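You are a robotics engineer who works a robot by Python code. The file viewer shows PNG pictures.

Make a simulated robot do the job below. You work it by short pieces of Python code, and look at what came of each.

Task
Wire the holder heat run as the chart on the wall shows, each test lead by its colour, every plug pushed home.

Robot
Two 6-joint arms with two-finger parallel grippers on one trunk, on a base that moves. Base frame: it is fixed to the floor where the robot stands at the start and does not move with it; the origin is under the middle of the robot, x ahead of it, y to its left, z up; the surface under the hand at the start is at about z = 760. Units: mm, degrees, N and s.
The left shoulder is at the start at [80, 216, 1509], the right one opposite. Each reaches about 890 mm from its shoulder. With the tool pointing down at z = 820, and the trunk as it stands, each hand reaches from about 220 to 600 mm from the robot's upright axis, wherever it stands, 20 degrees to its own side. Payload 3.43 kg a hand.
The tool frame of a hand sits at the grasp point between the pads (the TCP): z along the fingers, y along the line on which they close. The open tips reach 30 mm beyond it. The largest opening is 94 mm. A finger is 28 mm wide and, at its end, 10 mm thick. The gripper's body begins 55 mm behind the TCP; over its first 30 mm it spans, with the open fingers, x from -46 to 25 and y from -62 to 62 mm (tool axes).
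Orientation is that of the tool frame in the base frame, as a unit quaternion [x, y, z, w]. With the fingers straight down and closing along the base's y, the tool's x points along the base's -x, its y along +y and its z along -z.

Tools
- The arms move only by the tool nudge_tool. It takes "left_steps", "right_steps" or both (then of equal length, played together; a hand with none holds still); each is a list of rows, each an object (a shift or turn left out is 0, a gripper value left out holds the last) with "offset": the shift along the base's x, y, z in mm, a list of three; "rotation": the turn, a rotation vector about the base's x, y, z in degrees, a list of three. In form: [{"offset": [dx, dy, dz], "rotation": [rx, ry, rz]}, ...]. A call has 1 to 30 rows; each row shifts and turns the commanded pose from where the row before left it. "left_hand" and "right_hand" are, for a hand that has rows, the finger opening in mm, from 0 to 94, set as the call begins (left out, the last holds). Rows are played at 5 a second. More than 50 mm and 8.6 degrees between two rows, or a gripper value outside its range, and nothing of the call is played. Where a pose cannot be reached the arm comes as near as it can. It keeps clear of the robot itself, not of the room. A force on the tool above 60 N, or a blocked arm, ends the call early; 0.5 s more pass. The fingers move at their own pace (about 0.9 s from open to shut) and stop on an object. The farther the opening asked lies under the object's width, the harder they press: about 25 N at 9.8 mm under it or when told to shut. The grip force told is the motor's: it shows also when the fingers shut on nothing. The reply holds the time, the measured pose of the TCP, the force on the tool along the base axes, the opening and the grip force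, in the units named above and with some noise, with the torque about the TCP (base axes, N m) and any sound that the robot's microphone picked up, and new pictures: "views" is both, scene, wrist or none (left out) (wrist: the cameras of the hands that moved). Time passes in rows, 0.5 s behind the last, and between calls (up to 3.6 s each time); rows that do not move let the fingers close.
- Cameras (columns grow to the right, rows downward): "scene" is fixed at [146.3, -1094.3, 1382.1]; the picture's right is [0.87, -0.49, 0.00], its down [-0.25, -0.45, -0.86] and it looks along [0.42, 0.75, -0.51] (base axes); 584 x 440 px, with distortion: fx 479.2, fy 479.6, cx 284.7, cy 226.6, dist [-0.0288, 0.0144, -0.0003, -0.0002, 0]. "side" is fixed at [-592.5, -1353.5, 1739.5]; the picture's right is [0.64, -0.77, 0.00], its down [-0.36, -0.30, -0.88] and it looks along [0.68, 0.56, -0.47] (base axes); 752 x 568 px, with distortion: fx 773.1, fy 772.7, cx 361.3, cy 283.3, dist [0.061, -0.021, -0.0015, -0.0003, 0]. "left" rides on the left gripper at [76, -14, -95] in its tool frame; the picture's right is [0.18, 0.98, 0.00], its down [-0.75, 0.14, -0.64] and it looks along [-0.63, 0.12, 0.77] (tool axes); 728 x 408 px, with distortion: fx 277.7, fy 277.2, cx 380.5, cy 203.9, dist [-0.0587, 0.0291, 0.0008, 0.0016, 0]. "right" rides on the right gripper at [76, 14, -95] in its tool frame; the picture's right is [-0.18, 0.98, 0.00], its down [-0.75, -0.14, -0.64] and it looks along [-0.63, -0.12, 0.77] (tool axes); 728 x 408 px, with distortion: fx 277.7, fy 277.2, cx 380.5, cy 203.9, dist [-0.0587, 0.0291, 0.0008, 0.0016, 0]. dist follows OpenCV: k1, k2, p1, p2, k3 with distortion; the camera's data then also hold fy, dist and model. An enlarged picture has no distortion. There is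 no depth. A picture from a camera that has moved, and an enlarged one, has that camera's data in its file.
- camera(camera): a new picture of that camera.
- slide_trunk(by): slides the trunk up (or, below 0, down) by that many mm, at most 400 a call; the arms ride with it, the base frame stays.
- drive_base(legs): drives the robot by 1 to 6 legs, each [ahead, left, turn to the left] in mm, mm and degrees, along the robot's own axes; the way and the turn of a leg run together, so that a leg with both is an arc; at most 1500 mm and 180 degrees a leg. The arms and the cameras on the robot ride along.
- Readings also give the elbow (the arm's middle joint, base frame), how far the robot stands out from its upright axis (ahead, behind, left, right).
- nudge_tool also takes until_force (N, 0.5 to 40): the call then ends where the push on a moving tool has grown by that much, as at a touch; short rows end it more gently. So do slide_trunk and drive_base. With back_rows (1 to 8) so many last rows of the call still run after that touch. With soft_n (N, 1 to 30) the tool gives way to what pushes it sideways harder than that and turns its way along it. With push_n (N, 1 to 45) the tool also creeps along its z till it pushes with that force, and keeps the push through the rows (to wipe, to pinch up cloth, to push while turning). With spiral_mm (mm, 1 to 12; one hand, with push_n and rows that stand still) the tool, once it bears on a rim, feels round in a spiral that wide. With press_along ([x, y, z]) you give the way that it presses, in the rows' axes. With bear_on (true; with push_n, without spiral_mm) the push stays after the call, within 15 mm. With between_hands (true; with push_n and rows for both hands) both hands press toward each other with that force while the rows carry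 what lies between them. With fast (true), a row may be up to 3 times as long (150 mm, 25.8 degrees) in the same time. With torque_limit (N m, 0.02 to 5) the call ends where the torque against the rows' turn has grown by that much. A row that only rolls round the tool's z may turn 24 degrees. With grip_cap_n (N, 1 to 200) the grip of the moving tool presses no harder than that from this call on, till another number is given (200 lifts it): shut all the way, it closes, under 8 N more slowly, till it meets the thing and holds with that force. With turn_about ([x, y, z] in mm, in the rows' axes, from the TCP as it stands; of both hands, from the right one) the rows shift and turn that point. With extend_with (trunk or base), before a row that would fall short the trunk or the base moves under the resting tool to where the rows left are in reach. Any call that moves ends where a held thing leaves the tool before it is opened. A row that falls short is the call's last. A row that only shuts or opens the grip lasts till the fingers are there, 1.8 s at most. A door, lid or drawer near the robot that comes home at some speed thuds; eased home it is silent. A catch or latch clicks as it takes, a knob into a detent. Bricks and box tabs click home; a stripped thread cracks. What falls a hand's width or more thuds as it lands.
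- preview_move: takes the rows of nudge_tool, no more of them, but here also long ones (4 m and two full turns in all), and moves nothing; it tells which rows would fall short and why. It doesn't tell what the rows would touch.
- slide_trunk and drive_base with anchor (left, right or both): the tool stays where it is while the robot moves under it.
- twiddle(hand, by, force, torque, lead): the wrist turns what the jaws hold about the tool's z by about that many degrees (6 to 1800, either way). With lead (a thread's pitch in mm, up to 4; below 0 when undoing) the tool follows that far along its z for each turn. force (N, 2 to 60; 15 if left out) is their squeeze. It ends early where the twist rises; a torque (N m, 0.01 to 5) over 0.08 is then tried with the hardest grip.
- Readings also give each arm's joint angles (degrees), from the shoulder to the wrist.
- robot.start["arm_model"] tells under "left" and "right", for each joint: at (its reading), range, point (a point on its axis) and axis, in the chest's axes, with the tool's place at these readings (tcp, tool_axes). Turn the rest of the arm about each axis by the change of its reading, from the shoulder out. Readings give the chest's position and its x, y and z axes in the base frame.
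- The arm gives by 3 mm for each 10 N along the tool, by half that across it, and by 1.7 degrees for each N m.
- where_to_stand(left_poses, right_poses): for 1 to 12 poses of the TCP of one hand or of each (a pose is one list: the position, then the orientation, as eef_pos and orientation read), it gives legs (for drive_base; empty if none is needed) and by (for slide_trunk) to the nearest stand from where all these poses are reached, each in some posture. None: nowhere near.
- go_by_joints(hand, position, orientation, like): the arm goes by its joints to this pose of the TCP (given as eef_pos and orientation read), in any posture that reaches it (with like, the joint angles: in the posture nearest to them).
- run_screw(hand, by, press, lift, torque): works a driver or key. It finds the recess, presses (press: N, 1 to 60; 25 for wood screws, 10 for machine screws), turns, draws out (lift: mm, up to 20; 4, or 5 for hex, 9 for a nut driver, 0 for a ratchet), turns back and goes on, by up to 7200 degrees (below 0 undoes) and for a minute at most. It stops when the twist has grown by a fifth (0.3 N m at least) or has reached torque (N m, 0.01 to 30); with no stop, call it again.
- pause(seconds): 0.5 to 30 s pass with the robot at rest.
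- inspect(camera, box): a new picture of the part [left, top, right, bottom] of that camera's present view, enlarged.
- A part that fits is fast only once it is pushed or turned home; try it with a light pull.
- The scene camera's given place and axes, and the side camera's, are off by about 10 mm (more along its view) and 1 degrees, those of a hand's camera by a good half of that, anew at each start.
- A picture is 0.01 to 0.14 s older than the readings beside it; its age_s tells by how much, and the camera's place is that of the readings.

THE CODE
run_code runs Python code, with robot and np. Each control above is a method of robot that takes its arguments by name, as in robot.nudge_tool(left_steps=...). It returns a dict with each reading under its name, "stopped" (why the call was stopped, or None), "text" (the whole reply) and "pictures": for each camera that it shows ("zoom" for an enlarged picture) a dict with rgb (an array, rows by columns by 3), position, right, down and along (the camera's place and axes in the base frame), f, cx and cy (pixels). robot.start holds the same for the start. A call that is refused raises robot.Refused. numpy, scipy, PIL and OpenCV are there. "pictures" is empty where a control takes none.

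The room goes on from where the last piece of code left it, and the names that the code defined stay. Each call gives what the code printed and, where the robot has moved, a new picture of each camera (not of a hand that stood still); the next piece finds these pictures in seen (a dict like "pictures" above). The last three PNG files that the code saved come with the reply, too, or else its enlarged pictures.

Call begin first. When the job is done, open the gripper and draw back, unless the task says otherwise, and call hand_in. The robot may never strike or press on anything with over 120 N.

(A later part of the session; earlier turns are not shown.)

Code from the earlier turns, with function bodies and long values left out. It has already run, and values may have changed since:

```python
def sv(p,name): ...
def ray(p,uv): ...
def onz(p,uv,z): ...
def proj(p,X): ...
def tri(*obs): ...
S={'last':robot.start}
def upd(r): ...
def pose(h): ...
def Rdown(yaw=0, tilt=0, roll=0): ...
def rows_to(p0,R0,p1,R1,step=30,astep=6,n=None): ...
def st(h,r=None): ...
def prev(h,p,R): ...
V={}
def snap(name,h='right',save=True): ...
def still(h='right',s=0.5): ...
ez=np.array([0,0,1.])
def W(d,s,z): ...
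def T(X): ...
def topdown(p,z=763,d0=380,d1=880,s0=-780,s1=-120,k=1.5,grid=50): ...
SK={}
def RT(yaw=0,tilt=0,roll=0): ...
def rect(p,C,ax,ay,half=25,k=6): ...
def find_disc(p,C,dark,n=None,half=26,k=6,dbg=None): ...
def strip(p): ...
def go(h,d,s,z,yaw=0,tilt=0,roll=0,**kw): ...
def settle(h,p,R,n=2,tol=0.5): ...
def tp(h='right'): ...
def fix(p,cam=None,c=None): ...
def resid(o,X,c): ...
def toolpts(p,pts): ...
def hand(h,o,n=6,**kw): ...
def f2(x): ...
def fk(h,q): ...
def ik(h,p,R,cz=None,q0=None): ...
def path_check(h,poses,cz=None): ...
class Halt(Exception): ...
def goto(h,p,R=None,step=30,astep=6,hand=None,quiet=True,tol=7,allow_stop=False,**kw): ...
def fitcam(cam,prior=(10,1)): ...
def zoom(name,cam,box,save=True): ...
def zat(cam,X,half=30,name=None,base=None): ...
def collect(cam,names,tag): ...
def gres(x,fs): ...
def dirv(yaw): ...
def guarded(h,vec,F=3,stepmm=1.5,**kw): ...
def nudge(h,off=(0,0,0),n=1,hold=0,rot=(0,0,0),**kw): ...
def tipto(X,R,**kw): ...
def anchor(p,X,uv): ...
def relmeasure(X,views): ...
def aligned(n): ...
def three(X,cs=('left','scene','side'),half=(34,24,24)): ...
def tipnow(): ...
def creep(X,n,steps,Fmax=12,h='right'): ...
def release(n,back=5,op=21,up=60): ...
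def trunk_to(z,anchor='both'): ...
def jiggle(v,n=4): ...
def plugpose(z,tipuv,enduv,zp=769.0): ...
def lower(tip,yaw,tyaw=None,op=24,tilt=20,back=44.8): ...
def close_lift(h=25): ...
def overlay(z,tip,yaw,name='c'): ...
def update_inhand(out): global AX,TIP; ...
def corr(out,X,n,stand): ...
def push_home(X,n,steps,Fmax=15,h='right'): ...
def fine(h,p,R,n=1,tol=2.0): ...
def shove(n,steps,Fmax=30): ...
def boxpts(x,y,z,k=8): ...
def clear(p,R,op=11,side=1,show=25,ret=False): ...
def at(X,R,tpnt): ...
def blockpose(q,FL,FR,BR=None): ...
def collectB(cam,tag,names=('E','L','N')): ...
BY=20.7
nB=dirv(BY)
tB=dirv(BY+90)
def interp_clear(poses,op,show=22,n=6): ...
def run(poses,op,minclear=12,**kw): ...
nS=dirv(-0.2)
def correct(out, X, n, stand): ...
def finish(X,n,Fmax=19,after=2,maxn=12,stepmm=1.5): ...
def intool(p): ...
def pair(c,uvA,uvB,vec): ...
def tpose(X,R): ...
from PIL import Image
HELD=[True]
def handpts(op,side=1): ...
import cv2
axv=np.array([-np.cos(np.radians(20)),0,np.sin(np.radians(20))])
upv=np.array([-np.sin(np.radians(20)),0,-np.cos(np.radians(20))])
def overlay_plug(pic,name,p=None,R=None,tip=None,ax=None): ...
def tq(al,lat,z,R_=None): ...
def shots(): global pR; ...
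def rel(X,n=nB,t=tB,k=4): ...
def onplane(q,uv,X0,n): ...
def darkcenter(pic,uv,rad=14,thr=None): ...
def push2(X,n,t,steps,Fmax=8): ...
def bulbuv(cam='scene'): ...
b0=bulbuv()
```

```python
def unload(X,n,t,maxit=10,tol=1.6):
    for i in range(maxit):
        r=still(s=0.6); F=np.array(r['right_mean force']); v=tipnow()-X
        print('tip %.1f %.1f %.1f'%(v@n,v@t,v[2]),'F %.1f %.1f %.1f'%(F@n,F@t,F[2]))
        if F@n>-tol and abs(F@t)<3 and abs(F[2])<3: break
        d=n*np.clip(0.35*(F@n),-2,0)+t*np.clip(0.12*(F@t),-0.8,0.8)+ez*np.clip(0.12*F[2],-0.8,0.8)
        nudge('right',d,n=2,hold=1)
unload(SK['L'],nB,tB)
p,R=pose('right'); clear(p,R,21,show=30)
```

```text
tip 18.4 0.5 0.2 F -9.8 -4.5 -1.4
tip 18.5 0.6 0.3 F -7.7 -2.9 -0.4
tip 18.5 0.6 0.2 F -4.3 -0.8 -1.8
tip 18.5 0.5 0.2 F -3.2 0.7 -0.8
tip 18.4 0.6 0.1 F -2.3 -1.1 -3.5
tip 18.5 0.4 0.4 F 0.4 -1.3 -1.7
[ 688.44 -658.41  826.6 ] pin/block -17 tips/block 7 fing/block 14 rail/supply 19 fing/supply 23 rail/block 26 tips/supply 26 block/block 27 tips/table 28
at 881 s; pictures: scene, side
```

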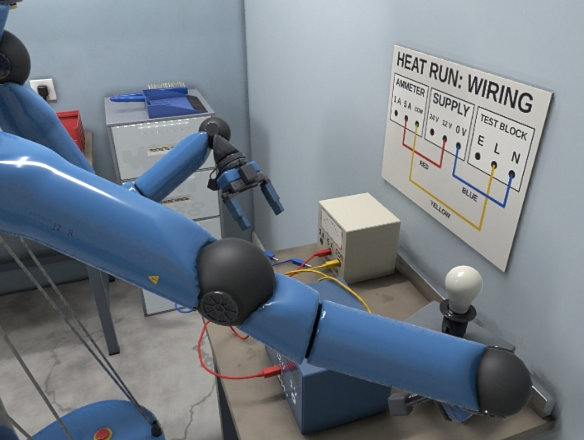

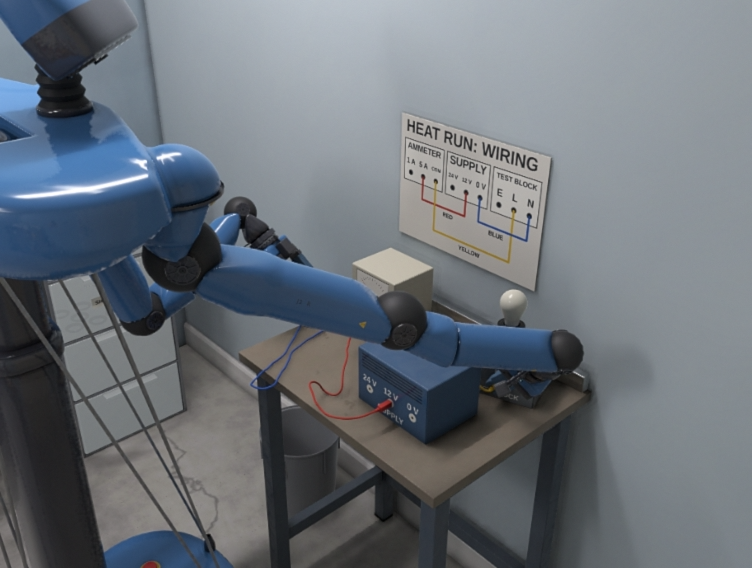

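```python
hand('right',20,n=6); HELD[0]=False
r=still(s=0.6); print(T(r['right_mean force']))
p,R=pose('right'); zt=R.apply([0,0,1.])
q1=T(p-zt*22); q2=T(p-zt*45-ez*0+nB*0)
path_check('right',[(*q1,BY,20,40),(*q2,BY,20,40),(680,-700,875,5,20,25)],1236)
goto('right',p-zt*22,R,step=4,until_force=5); tp()
zoom('a','right',[280,60,470,220])
```

```text
[-0.4   0.   -0.22]
(np.float64(686.4503135682586), np.float64(-673.2902747715325), np.float64(844.2948501629315), 20.7, 20, 40) [ 31  60   0  19  40 -97 -46] err 0.0 margin 17 elbow [ 402. -658. 1088.] wrist [ 665. -814.  992.]
(np.float64(684.0577356126728), np.float64(-688.8996951791827), np.float64(861.0167389696327), 20.7, 20, 40) [ 32  61   0  19  40 -99 -45] err 0.0 margin 16 elbow [ 402. -666. 1096.] wrist [ 662. -830. 1009.]
(680, -700, 875, 5, 20, 25) [  31   42    0   66   32 -102  -23] err 0.0 margin 13 elbow [ 348. -626.  991.] wrist [ 617. -787. 1050.]
right T [ 684.88 -673.92  844.6 ] F [ 0.68 -1.   -0.5 ] open 19.9 chest z 1235.3
at 886 s; pictures: scene, right, side, a.png
```

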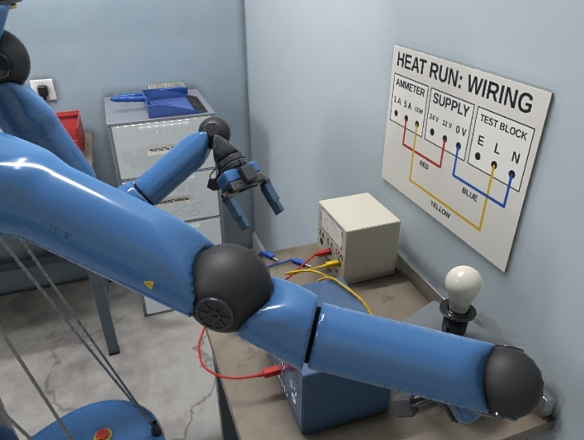

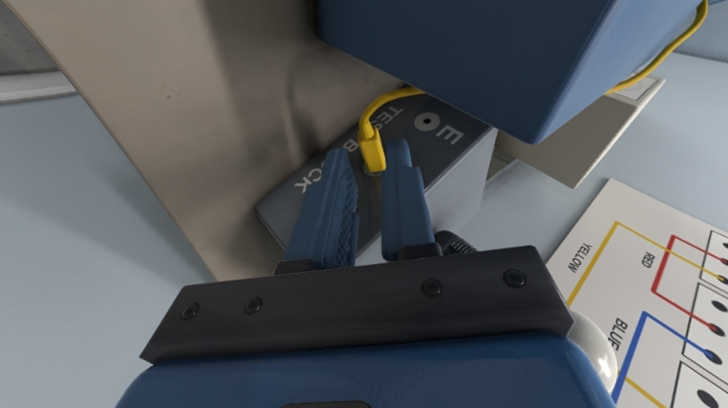

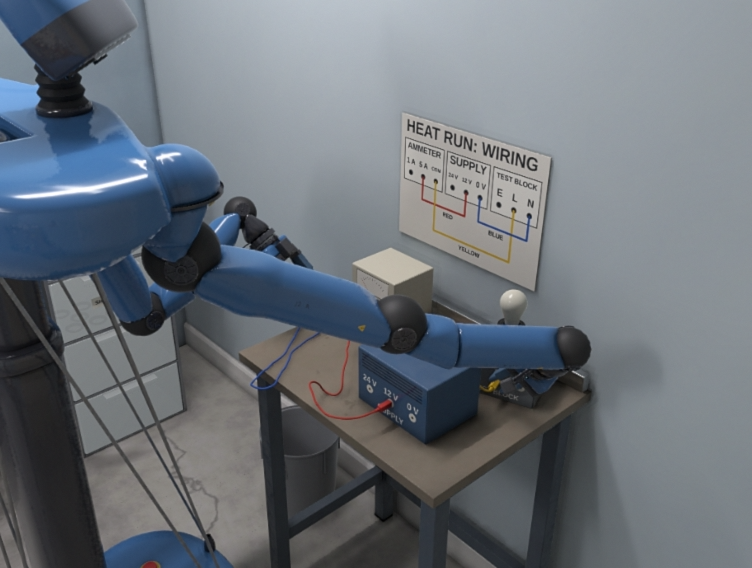

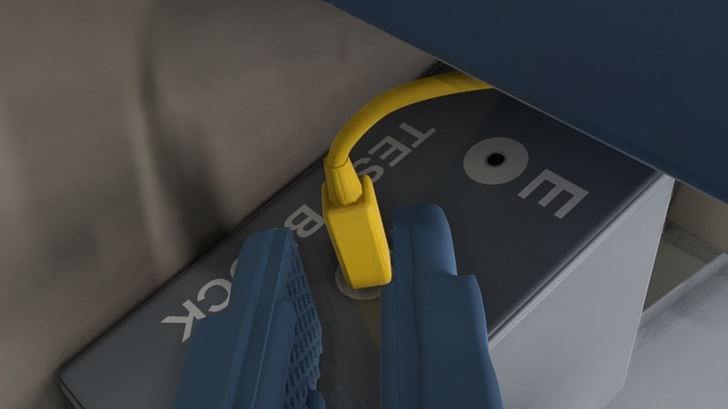

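```python
run([(680,-690,862,BY,20,38)],20,minclear=8,step=8,until_force=6)
run([(665,-705,880,8,20,22)],20,minclear=8,step=12)
hand('right',70,n=6); still(s=0.8)
zat('right',(SK['L']+SK['N'])/2,50,'n1'); 
run([(665,-720,900,15,20,5)],70,minclear=8,step=12); still(s=0.8)
zat('right',(SK['L']+SK['N'])/2,50,'n2')
zat('side',(SK['L']+SK['N'])/2,30,'n3')
```

```text
(680, -690, 862, 20.7, 20, 38) min clear 18 tips/block
(665, -705, 880, 8, 20, 22) min clear 27 tips/supply
(665, -720, 900, 15, 20, 5) min clear 14 fing/supply
at 894 s; pictures: scene, right, side, n1.png, n2.png, n3.png
```

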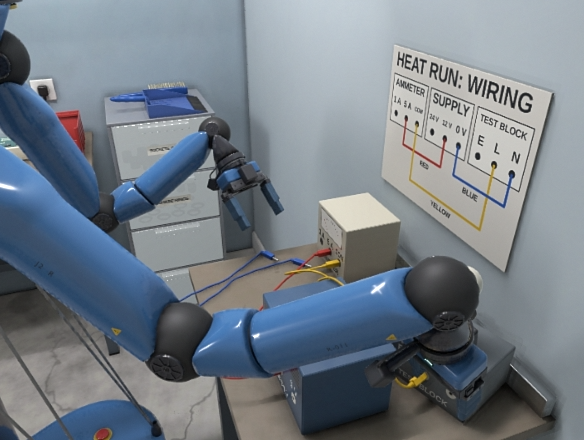

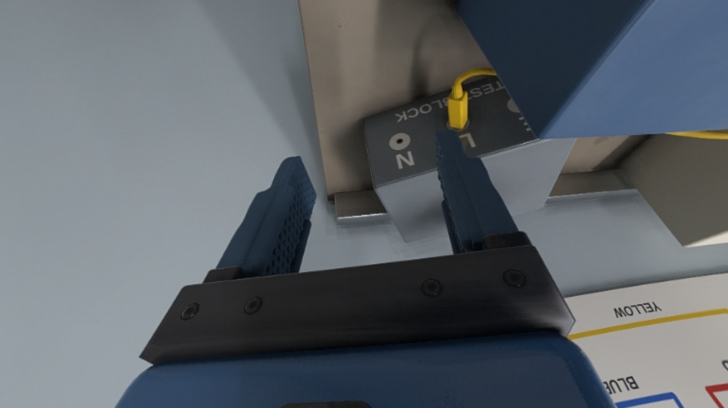

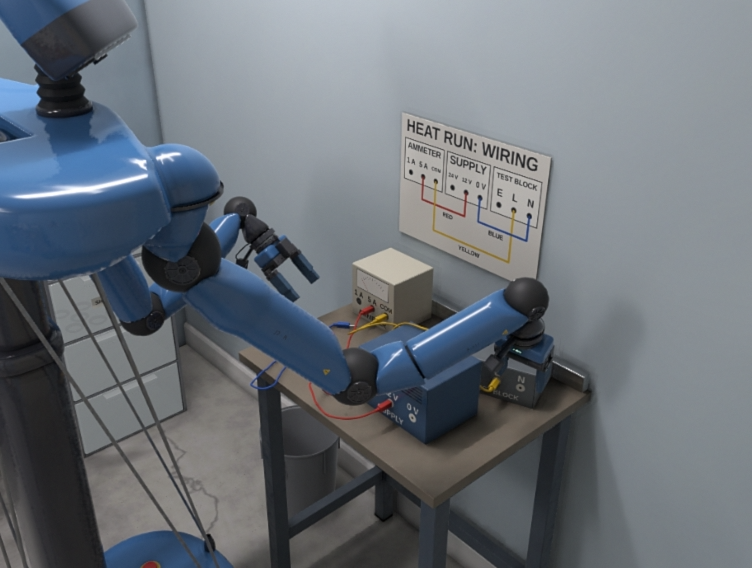

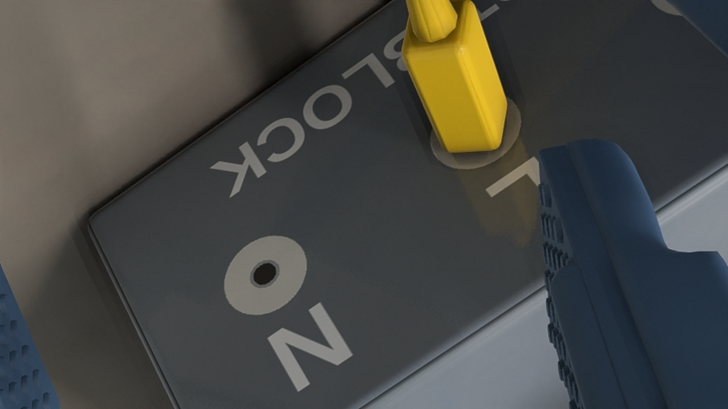

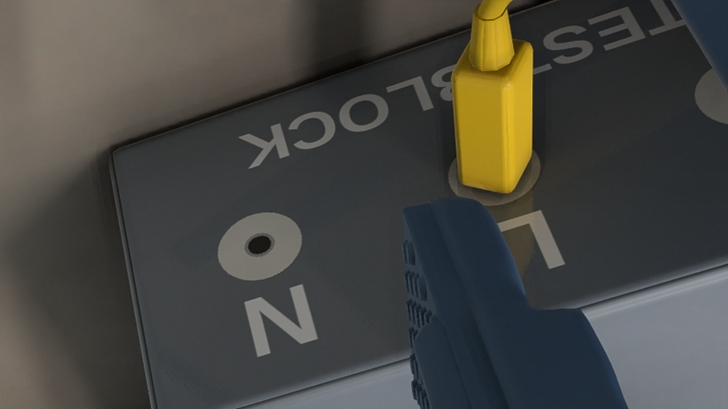

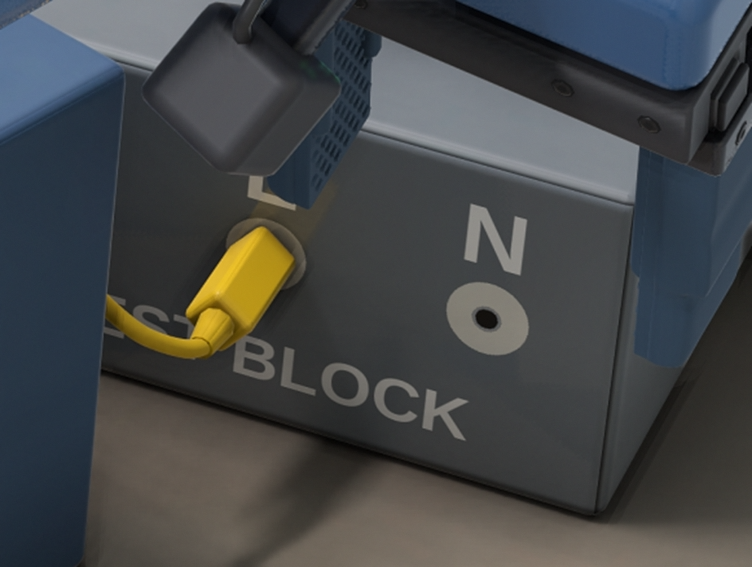

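```python
Nn,e=tri((fix(V['n1']),(264.5,273.5)),(fix(V['n2']),(259.5,244.5)),(fix(V['n3']),(486.5,319))); print(T(Nn),e,T(Nn-SK['N']))
for k,uv in[('n1',(264.5,273.5)),('n2',(259.5,244.5)),('n3',(486.5,319))]:
    v=onplane(fix(V[k]),uv,SK['N']+0.5*nB,nB)-SK['N']; print(k,v@tB,v[2])
hand('right',30,n=4)
run([(655,-715,940,5,20,0)],30,minclear=10,step=15)
trunk_to(1340)
run([(600,-690,990,0,20,0)],30,minclear=15,step=25)
trunk_to(1400)
```

```text
[ 723.8  -680.17  809.12] [1.03 0.82 0.29] [-3.41  0.47  2.7 ]
n1 0.7588920472410201 -1.4215864492132368
n2 2.057820323971581 0.32581535441454434
n3 2.438461314544325 0.4792550122040211
(655, -715, 940, 5, 20, 0) min clear 47 fing/supply
chest 1338.3
right T [ 657.15 -715.63  939.2 ] F [-0.31  0.05 -0.3 ] open 30.4 chest z 1338.3
left T [ 575.2  -135.78  883.8 ] F [ 0.21  0.54 -0.5 ] open 94.0 chest z 1338.3
(600, -690, 990, 0, 20, 0) min clear 51 tips/supply
chest 1400.1
right T [ 599.03 -689.25  990.7 ] F [-0.48 -0.18  0.2 ] open 30.4 chest z 1400.1
left T [ 575.57 -134.39  884.8 ] F [-0.1  -0.62 -0.5 ] open 94.0 chest z 1400.1
at 903 s; pictures: scene, right, side
```

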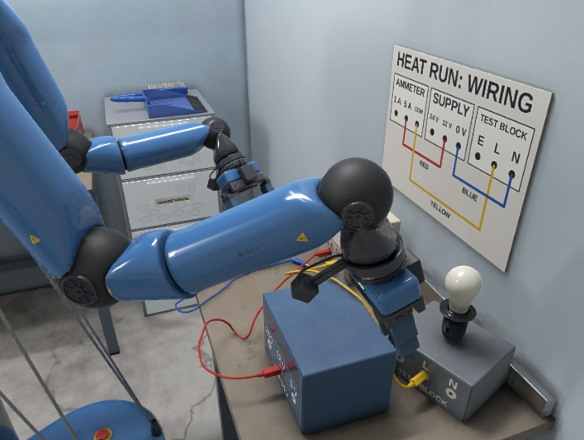

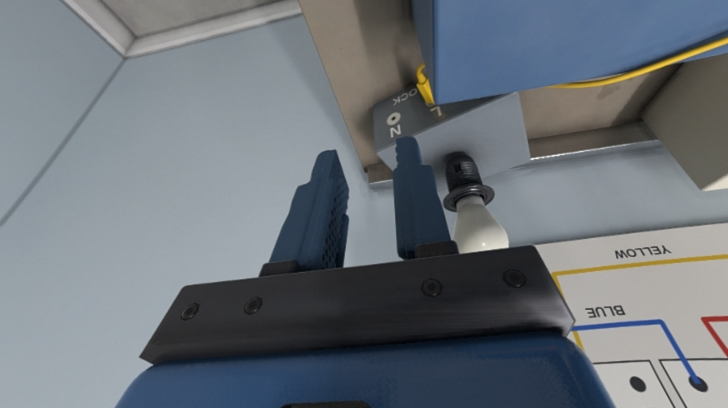

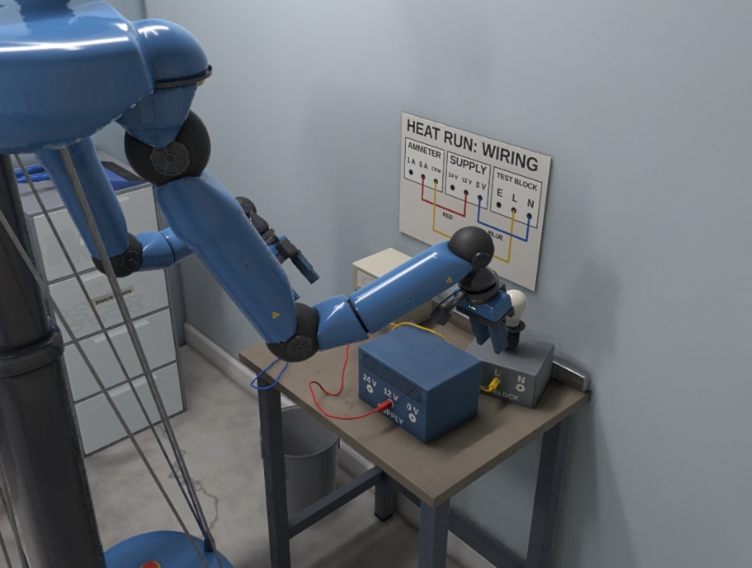

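```python
for cz in (1400,1360,1330,1300):
    print(cz); path_check('right',[(560,-450,1000,-20,20,0),(580,-250,930,-55,20,0),(585,-140,860,-65,20,0),(587,-142,793,-65,20,0),(648,-197,793,-58,20,0)],cz)
path_check('left',[(540,0,900,-30,45,0),(480,160,860,5,45,0)],1350)
```

```text
1400
(560, -450, 1000, -20, 20, 0) [  -9   10    0  113  -10 -105   25] err 0.0 margin 10 elbow [ 212. -471. 1050.] wrist [ 494. -426. 1193.]
(580, -250, 930, -55, 20, 0) [ -35   27    0   74  -20 -101   86] err 0.0 margin 14 elbow [ 278. -374. 1095.] wrist [ 540. -192. 1123.]
(585, -140, 860, -65, 20, 0) [-43  54   0  12 -20 -72 115] err 8.4 margin 10 elbow [ 345. -273. 1217.] wrist [ 548.  -85. 1056.]
(587, -142, 793, -65, 20, 0) [-42  49   0  12 -20 -62 116] err 35.6 margin 10 elbow [ 334. -287. 1189.] wrist [ 527. -112. 1004.]
(648, -197, 793, -58, 20, 0) [-35  49   0  12 -22 -57 103] err 39.2 margin 10 elbow [ 359. -318. 1189.] wrist [ 574. -170. 1004.]
1360
(560, -450, 1000, -20, 20, 0) [  -9   13    0  117  -10 -112   24] err 0.0 margin 3 elbow [ 231. -468. 1016.] wrist [ 494. -426. 1193.]
(580, -250, 930, -55, 20, 0) [ -35   28    0   80  -21 -107   83] err 0.0 margin 8 elbow [ 282. -371. 1058.] wrist [ 540. -192. 1123.]
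(585, -140, 860, -65, 20, 0) [-43  49   0  30 -19 -85 111] err 0.0 margin 28 elbow [ 333. -284. 1151.] wrist [ 555.  -76. 1053.]
(587, -142, 793, -65, 20, 0) [-42  52   0  12 -20 -68 115] err 18.8 margin 10 elbow [ 342. -279. 1166.] wrist [541. -96. 995.]
(648, -197, 793, -58, 20, 0) [-35  52   0  12 -22 -63 102] err 22.0 margin 10 elbow [ 367. -311. 1166.] wrist [ 589. -156.  995.]
1330
(560, -450, 1000, -20, 20, 0) [  -9   16    0  120  -11 -117   23] err 0.0 margin -2 elbow [ 248. -466.  992.] wrist [ 494. -426. 1193.]
(580, -250, 930, -55, 20, 0) [ -35   29    0   83  -22 -111   82] err 0.0 margin 4 elbow [ 288. -367. 1033.] wrist [ 540. -192. 1123.]
(585, -140, 860, -65, 20, 0) [-43  46   0  41 -19 -93 108] err 0.0 margin 22 elbow [ 325. -291. 1106.] wrist [ 555.  -76. 1053.]
(587, -142, 793, -65, 20, 0) [-43  54   0  12 -20 -73 114] err 7.4 margin 10 elbow [ 347. -273. 1149.] wrist [551. -85. 989.]
(648, -197, 793, -58, 20, 0) [-35  54   0  12 -21 -67 101] err 10.4 margin 10 elbow [ 373. -306. 1149.] wrist [ 600. -146.  990.]
1300
(560, -450, 1000, -20, 20, 0) [  -9   19    0  121  -11 -123   21] err 0.0 margin -8 elbow [ 267. -463.  970.] wrist [ 494. -426. 1193.]
(580, -250, 930, -55, 20, 0) [ -35   31    0   86  -22 -116   80] err 0.0 margin -1 elbow [ 294. -363. 1009.] wrist [ 540. -192. 1123.]
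(585, -140, 860, -65, 20, 0) [-43  45   0  48 -19 -99 106] err 0.0 margin 16 elbow [ 322. -294. 1071.] wrist [ 555.  -76. 1053.]
(587, -142, 793, -65, 20, 0) [-43  51   0  25 -19 -83 111] err 0.0 margin 23 elbow [ 338. -281. 1099.] wrist [557. -78. 986.]
(648, -197, 793, -58, 20, 0) [-35  55   0  16 -21 -73 100] err 0.0 margin 14 elbow [ 375. -303. 1124.] wrist [ 611. -137.  986.]
(540, 0, 900, -30, 45, 0) [ 23  -4   0 111  35 -79 -51] err 0.0 margin 36 elbow [126. -51. 986.] wrist [ 415.   73. 1045.]
(480, 160, 860, 5, 45, 0) [ 42  -9   0 109  28 -65 -42] err 0.0 margin 38 elbow [100. -68. 986.] wrist [ 336.  147. 1005.]
at 903 s; pictures: none, as the robot has not moved
```

```python
go('left',550,-20,890,-35,45,0); go('left',500,150,860,5,45,0)
run([(560,-450,990,-20,20,0),(565,-280,935,-45,20,0)],30,minclear=25,step=35)
trunk_to(1355)
run([(575,-165,880,-60,20,0)],30,minclear=25,step=25)
trunk_to(1300)
hand('right',70,n=5); still(s=0.8)
snap('v1','right'); Image.fromarray(topdown(fix(V['v1']),z=765,d0=330,d1=760,s0=-480,s1=-80,k=1.8)).save('td.png')
```

```text
(560, -450, 990, -20, 20, 0) min clear 67 tips/supply
(565, -280, 935, -45, 20, 0) min clear 56 tips/supply
chest 1359.3
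right T [ 565.85 -281.37  933.  ] F [ 0.35 -0.25  0.9 ] open 30.4 chest z 1359.3
left T [498.22 148.47 860.1 ] F [ 0.64 -0.8   0.9 ] open 94.0 chest z 1359.3
(575, -165, 880, -60, 20, 0) min clear 97 rail/amm
chest 1298.0
right T [ 573.62 -163.63  881.  ] F [-0.18 -0.13  0.1 ] open 30.4 chest z 1298.0
left T [497.94 147.71 860.  ] F [ 1.15 -0.21 -0.2 ] open 94.0 chest z 1298.0
at 919 s; pictures: scene, right, left, side, v1.png, td.png
```

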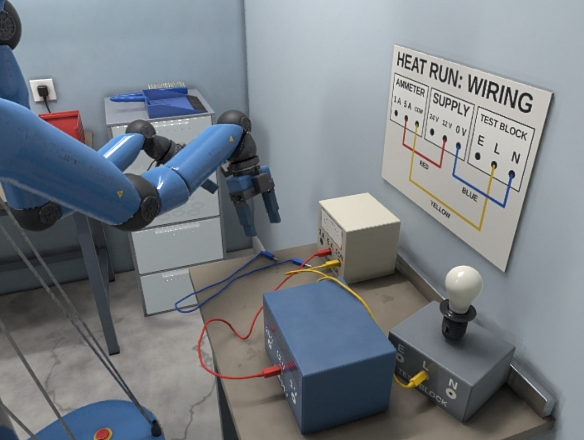

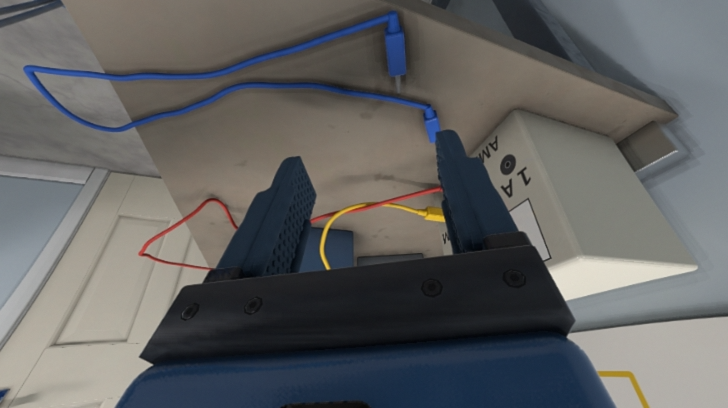

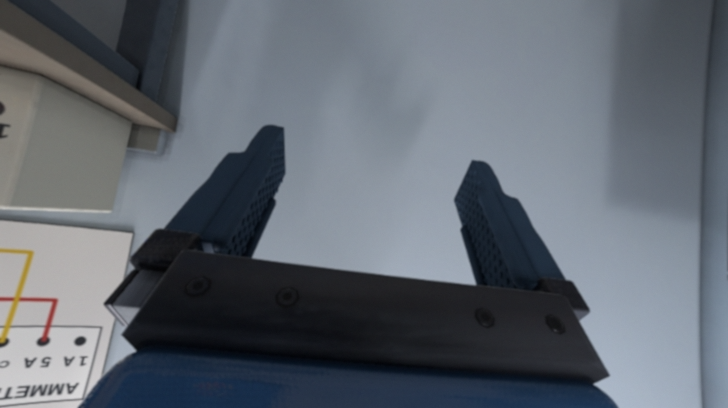

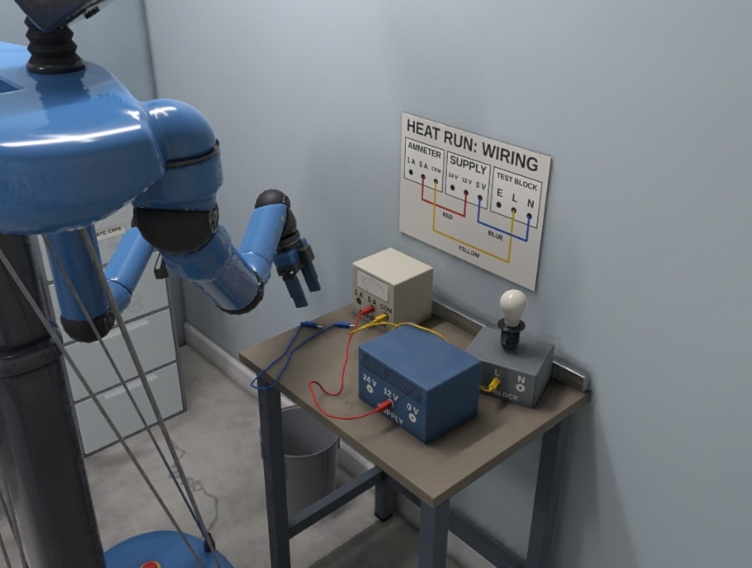

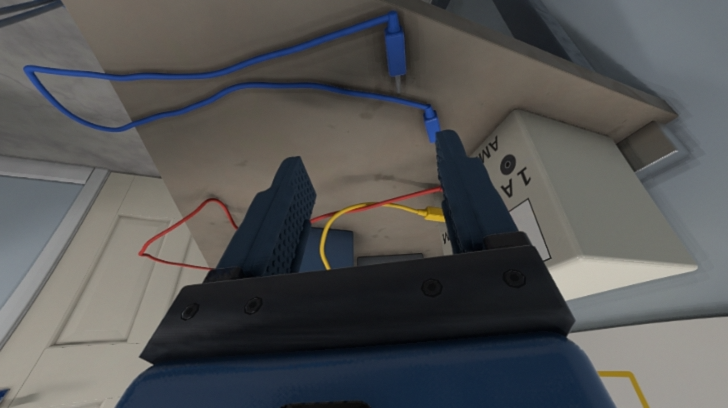

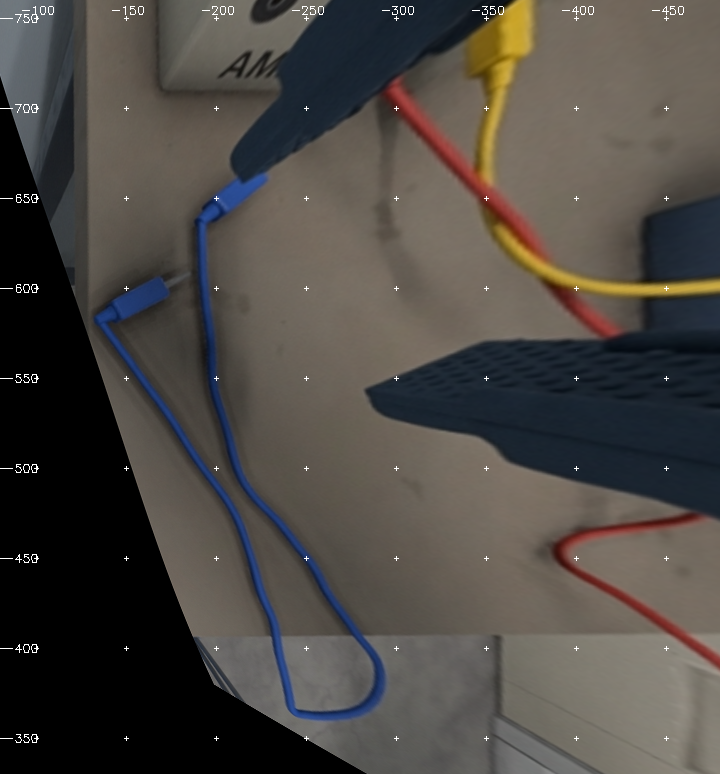

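```python
run([(583,-138,850,-65,20,0)],70,minclear=25,step=15); still(s=0.8)
zat('right',W(595,-160,769),50,'a')
```

```text
(583, -138, 850, -65, 20, 0) min clear 82 fing/amm
at 921 s; pictures: scene, right, side, a.png
```

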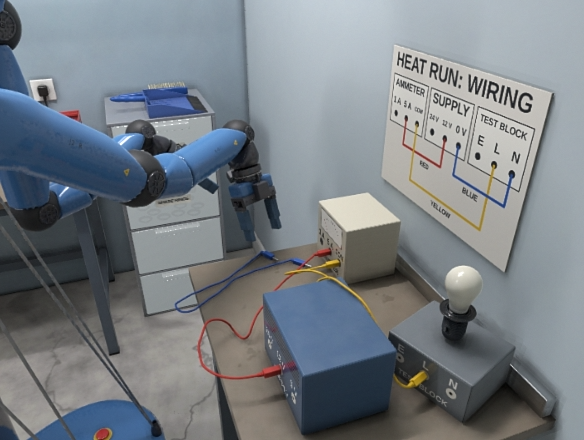

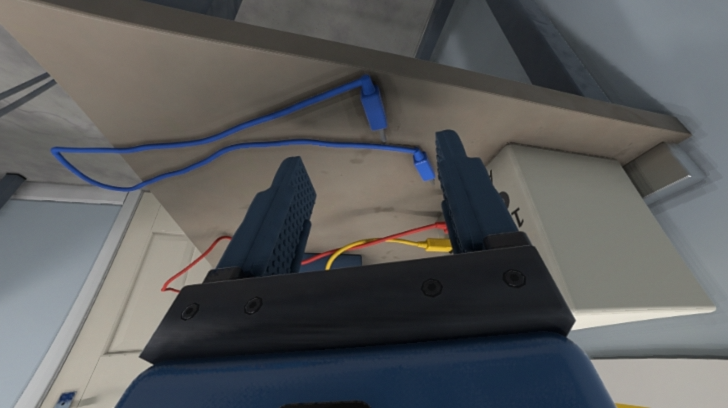

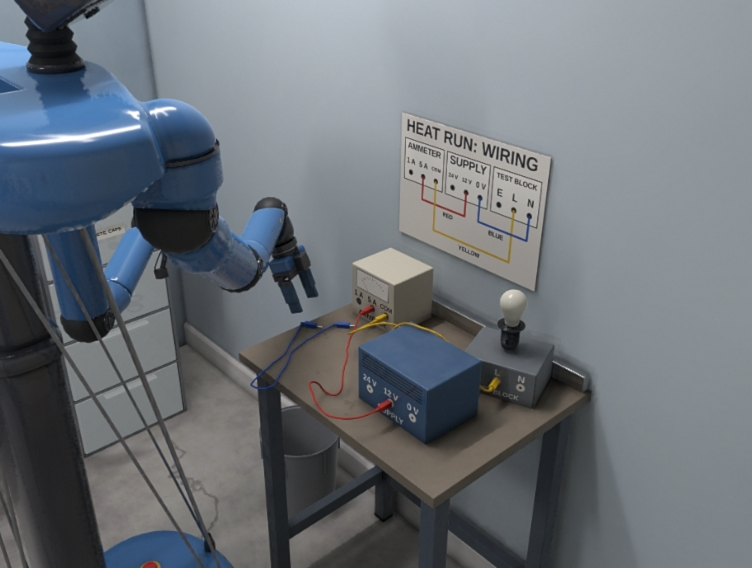

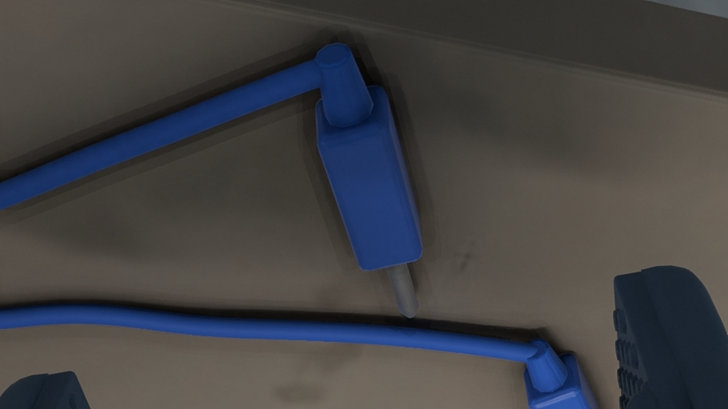

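```python
tipb,yawb=plugpose(V['a'],(409.5,317),(332,54))
print('edge',T(onz(fix(V['a']),(400,30),760)),T(onz(fix(V['a']),(700,92),760)))
r=lower(tipb,yawb,back=46); tp(); print(r['stopped'])
p,R=pose('right'); overlay_plug(V['a'],'oa',p,R)
```

```text
tip [ 608.74 -184.01  769.  ] yaw -63.1 len 58.5
edge [ 593.39 -131.61  760.  ] [ 645.81 -131.72  760.  ]
guarded: stopped in row 20 (right hand): the force on the tool changed by as much as was asked; the commanded pose now lies on the row's line, as far along as the tool got
right T [ 587.57 -139.97  792.7 ] F [-0.13 -0.43  1.4 ] open 23.9 chest z 1298.0
right T [ 587.57 -139.97  792.7 ] F [-0.13 -0.43  1.4 ] open 23.9 chest z 1298.0
stopped in row 20 (right hand): the force on the tool changed by as much as was asked; the commanded pose now lies on the row's line, as far along as the tool got
at 928 s; pictures: scene, right, side, a.png, oa.png
```

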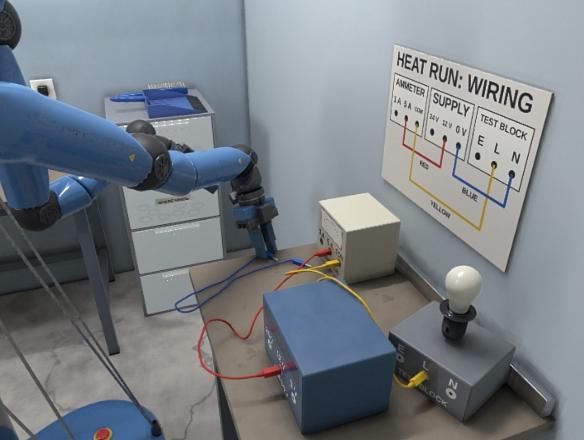

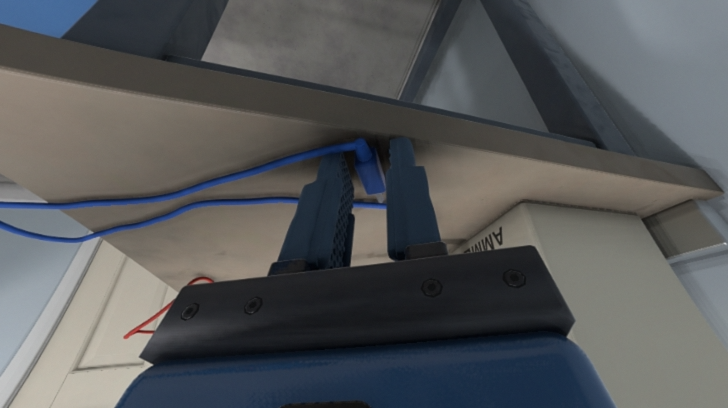

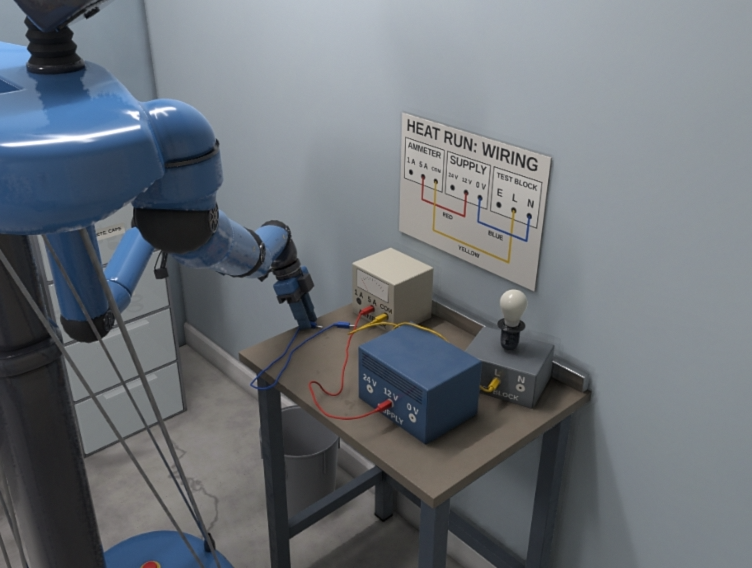

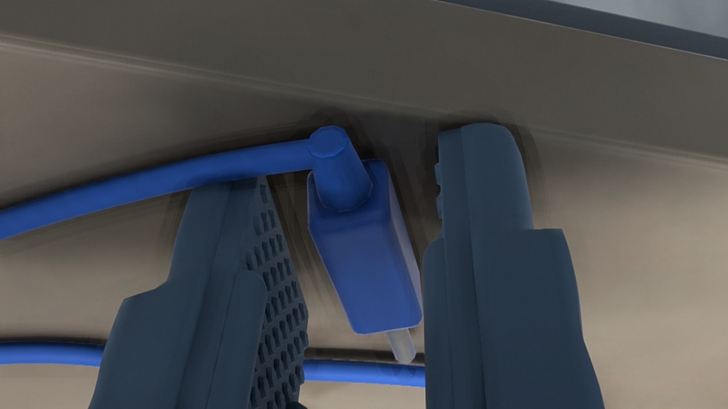

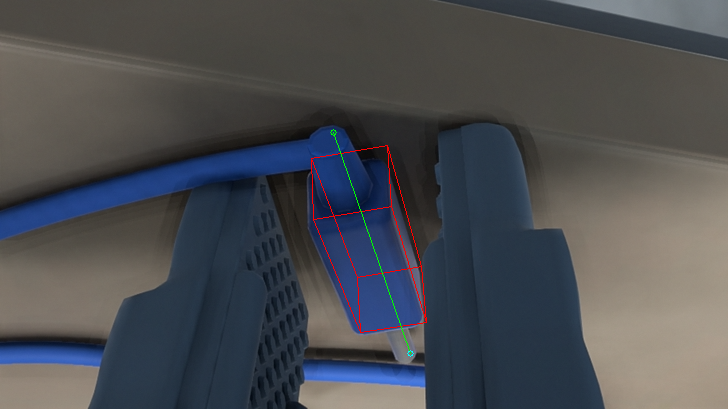

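```python
nudge('right',0.9*ez+0.5*dirv(yawb),n=2,hold=2)
hand('right',0,n=7); st('right'); HELD[0]=True
zoom('a','right',[275,105,465,215]); p,R=pose('right'); overlay_plug(V['a'],'oa',p,R)
nudge('right',(0,0,30),n=6,hold=3,until_force=5); tp()
zoom('b','right',[275,105,465,215]); p,R=pose('right'); overlay_plug(V['b'],'ob',p,R)
```

```text
right pos [556.9, -237.0, 794.7] F [0.1, 0.2, 0.5] open 11.1 g 24.8 J [-42.9, 49.5, 0.0, 28.3, -19.4, -83.9, 109.0] stop None
right T [ 588.86 -141.58  825.2 ] F [ 0.43 -0.13  0.  ] open 11.1 chest z 1298.0
at 933 s; pictures: scene, right, side, oa.png, b.png, ob.png
```

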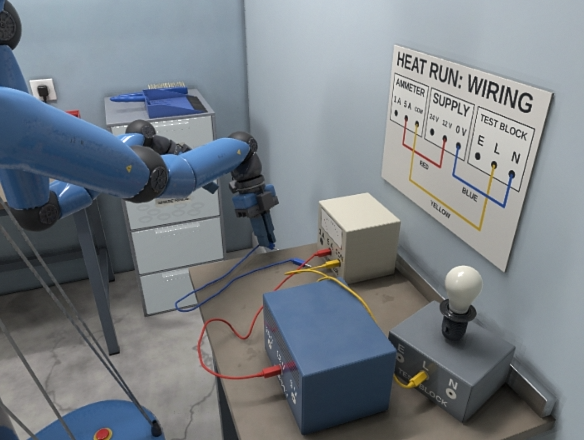

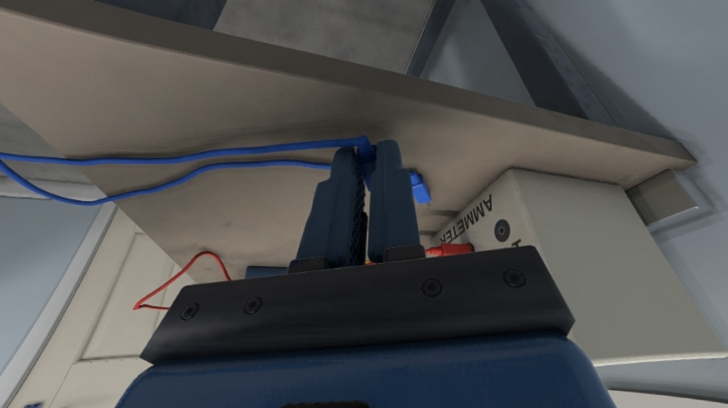

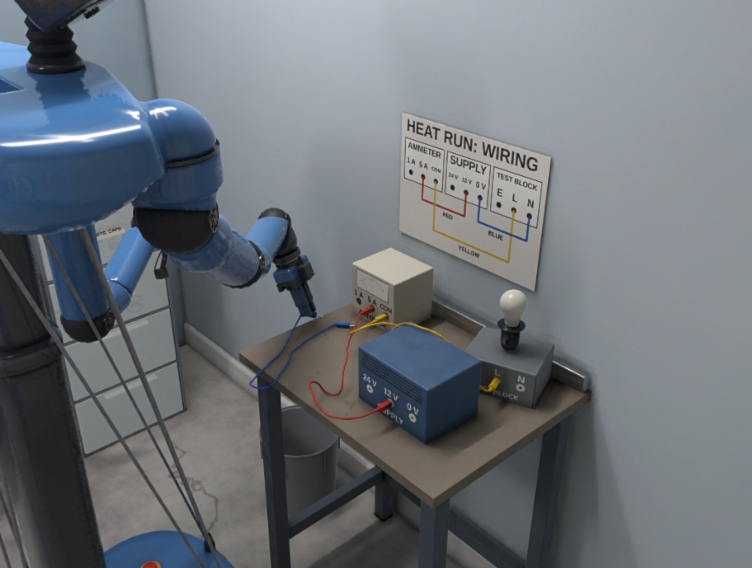

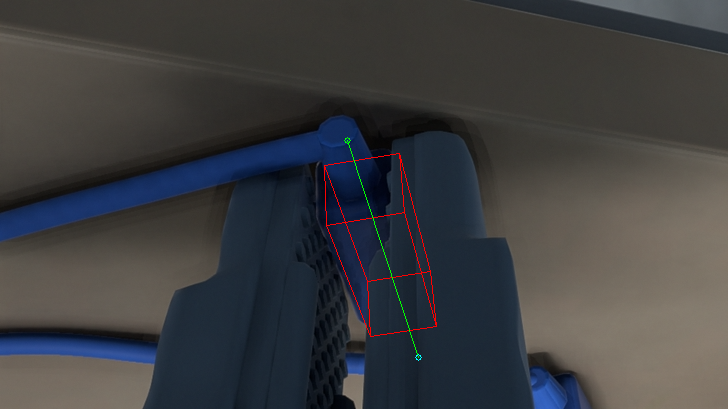

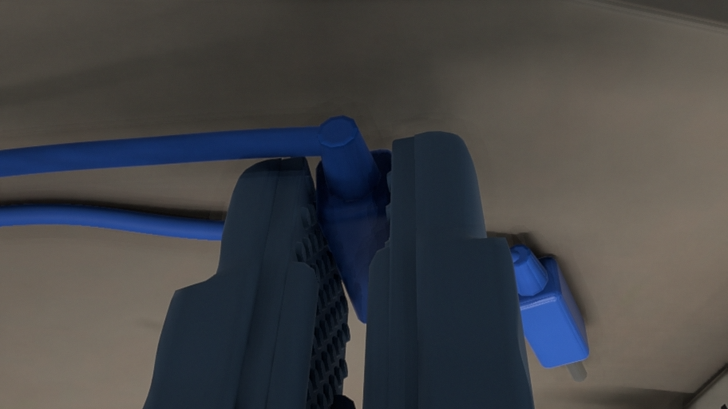

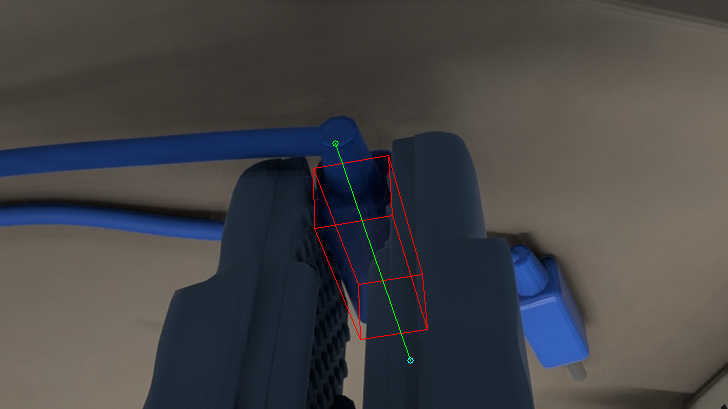

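```python
run([(565,-160,890,-60,20,0)],11,minclear=25,step=12,until_force=5)
trunk_to(1370)
run([(490,-250,930,-40,20,0),(430,-380,935,-20,20,0)],11,minclear=25,step=15,until_force=5); tp()
```

```text
(565, -160, 890, -60, 20, 0) min clear 52 pin/table
chest 1369.6
right T [ 563.78 -160.02  891.  ] F [-0.54 -0.4  -1.1 ] open 11.1 chest z 1369.6
left T [497.69 148.58 859.8 ] F [0.13 0.43 0.2 ] open 94.0 chest z 1369.6
(490, -250, 930, -40, 20, 0) min clear 113 pin/table
(430, -380, 935, -20, 20, 0) min clear 54 pin/supply
right T [ 432.43 -380.01  935.9 ] F [-0.34 -0.36 -1.  ] open 11.0 chest z 1369.6
at 950 s; pictures: scene, right, side
```

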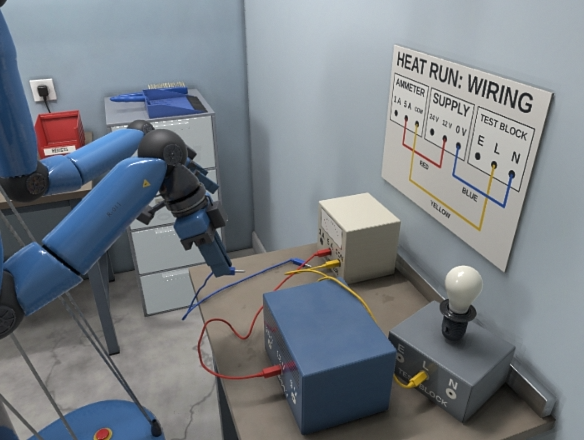

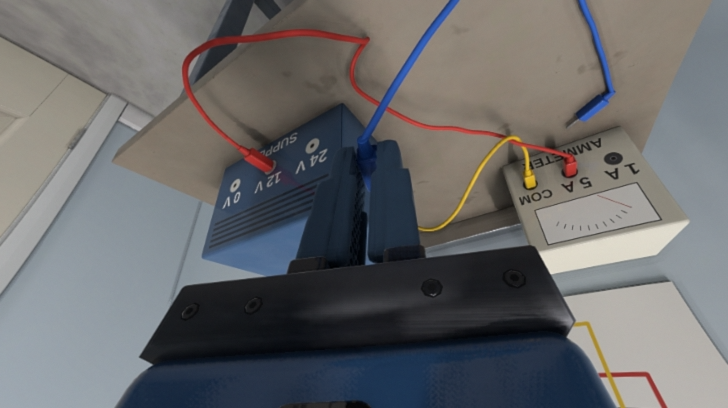

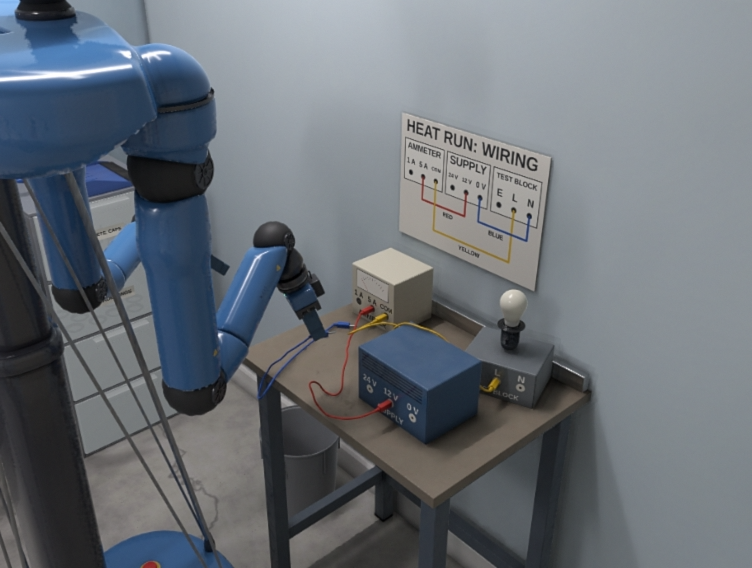

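```python
trunk_to(1440)
run([(420,-490,925,-8,20,0)],11,minclear=20,step=12,until_force=4); tp()
snap('v1','right',save=False); r=robot.camera(camera='scene'); Image.fromarray(r['pictures']['scene']['rgb']).save('s1.png')
run([(425,-604,900,-0.2,20,0)],11,minclear=18,step=12,until_force=4); r=still(s=0.8); tp(); print(T(r['right_mean force']))
```

```text
chest 1439.8
right T [ 433.87 -379.56  936.5 ] F [-0.49  0.52 -0.3 ] open 11.0 chest z 1439.8
left T [497.54 148.25 860.  ] F [-0.15  0.89  0.4 ] open 94.0 chest z 1439.8
(420, -490, 925, -8, 20, 0) min clear 26 pin/supply
right T [ 419.24 -489.13  925.3 ] F [ 0.72 -0.08  0.8 ] open 11.0 chest z 1439.8
(425, -604, 900, -0.2, 20, 0) min clear 21 pin/supply
right T [ 425.04 -603.77  900.  ] F [ 0.46 -0.33  0.1 ] open 11.0 chest z 1439.8
[0.14 0.49 0.01]
at 964 s; pictures: scene, right, side, s1.png
```

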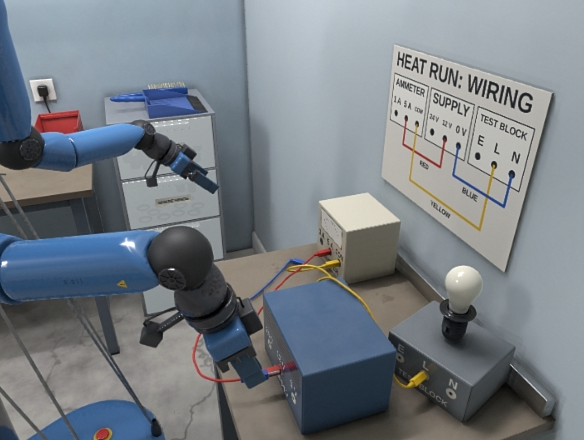

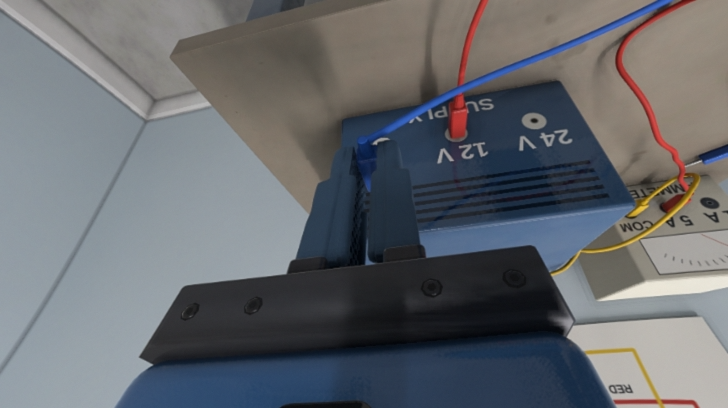

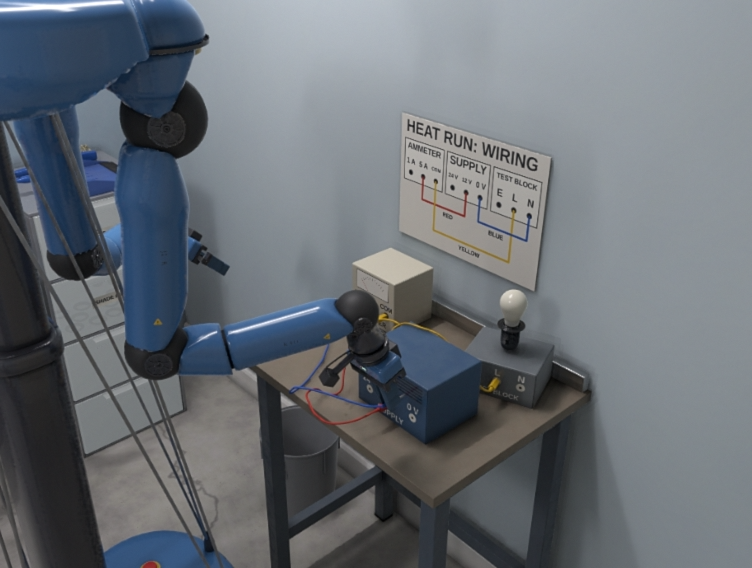

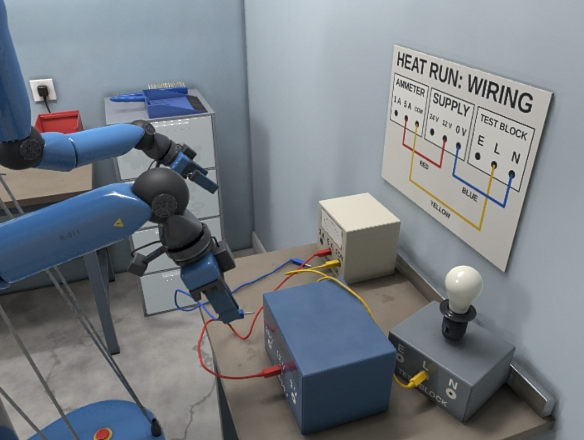

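```python
print(SK.keys())
X0=SK['0'] if '0' in SK else SK['0V']
tS=dirv(89.8); RS=RT(-0.2,20,0)
TIP=47.6*axv-27.0*upv
p_=X0-9*nS-RS.apply(TIP); clear(p_,RS,11,show=40)
goto('right',p_,RS,step=6,until_force=4); r=still(s=1); tp(); print(T(r['right_mean force']))
rel(X0,nS,tS,k=2)
zat('scene',X0-15*nS,22,'b'); zat('side',X0-15*nS,22,'c'); zoom('a','right',[300,100,520,230])
```

```text
dict_keys(['24', '12', '0', 'COM', '5', '1', 'N', 'L', 'E'])
[ 438.05 -604.08  833.79] pin/supply 9 tips/supply 33 block/supply 37 fing/supply 40
right T [ 439.71 -606.56  833.6 ] F [-0.86  0.26  0.3 ] open 11.0 chest z 1439.8
[-0.08  0.12 -0.07]
tip rel: along -7.3 lat -2.1 z -0.1
at 969 s; pictures: scene, right, side, b.png, c.png, a.png
```

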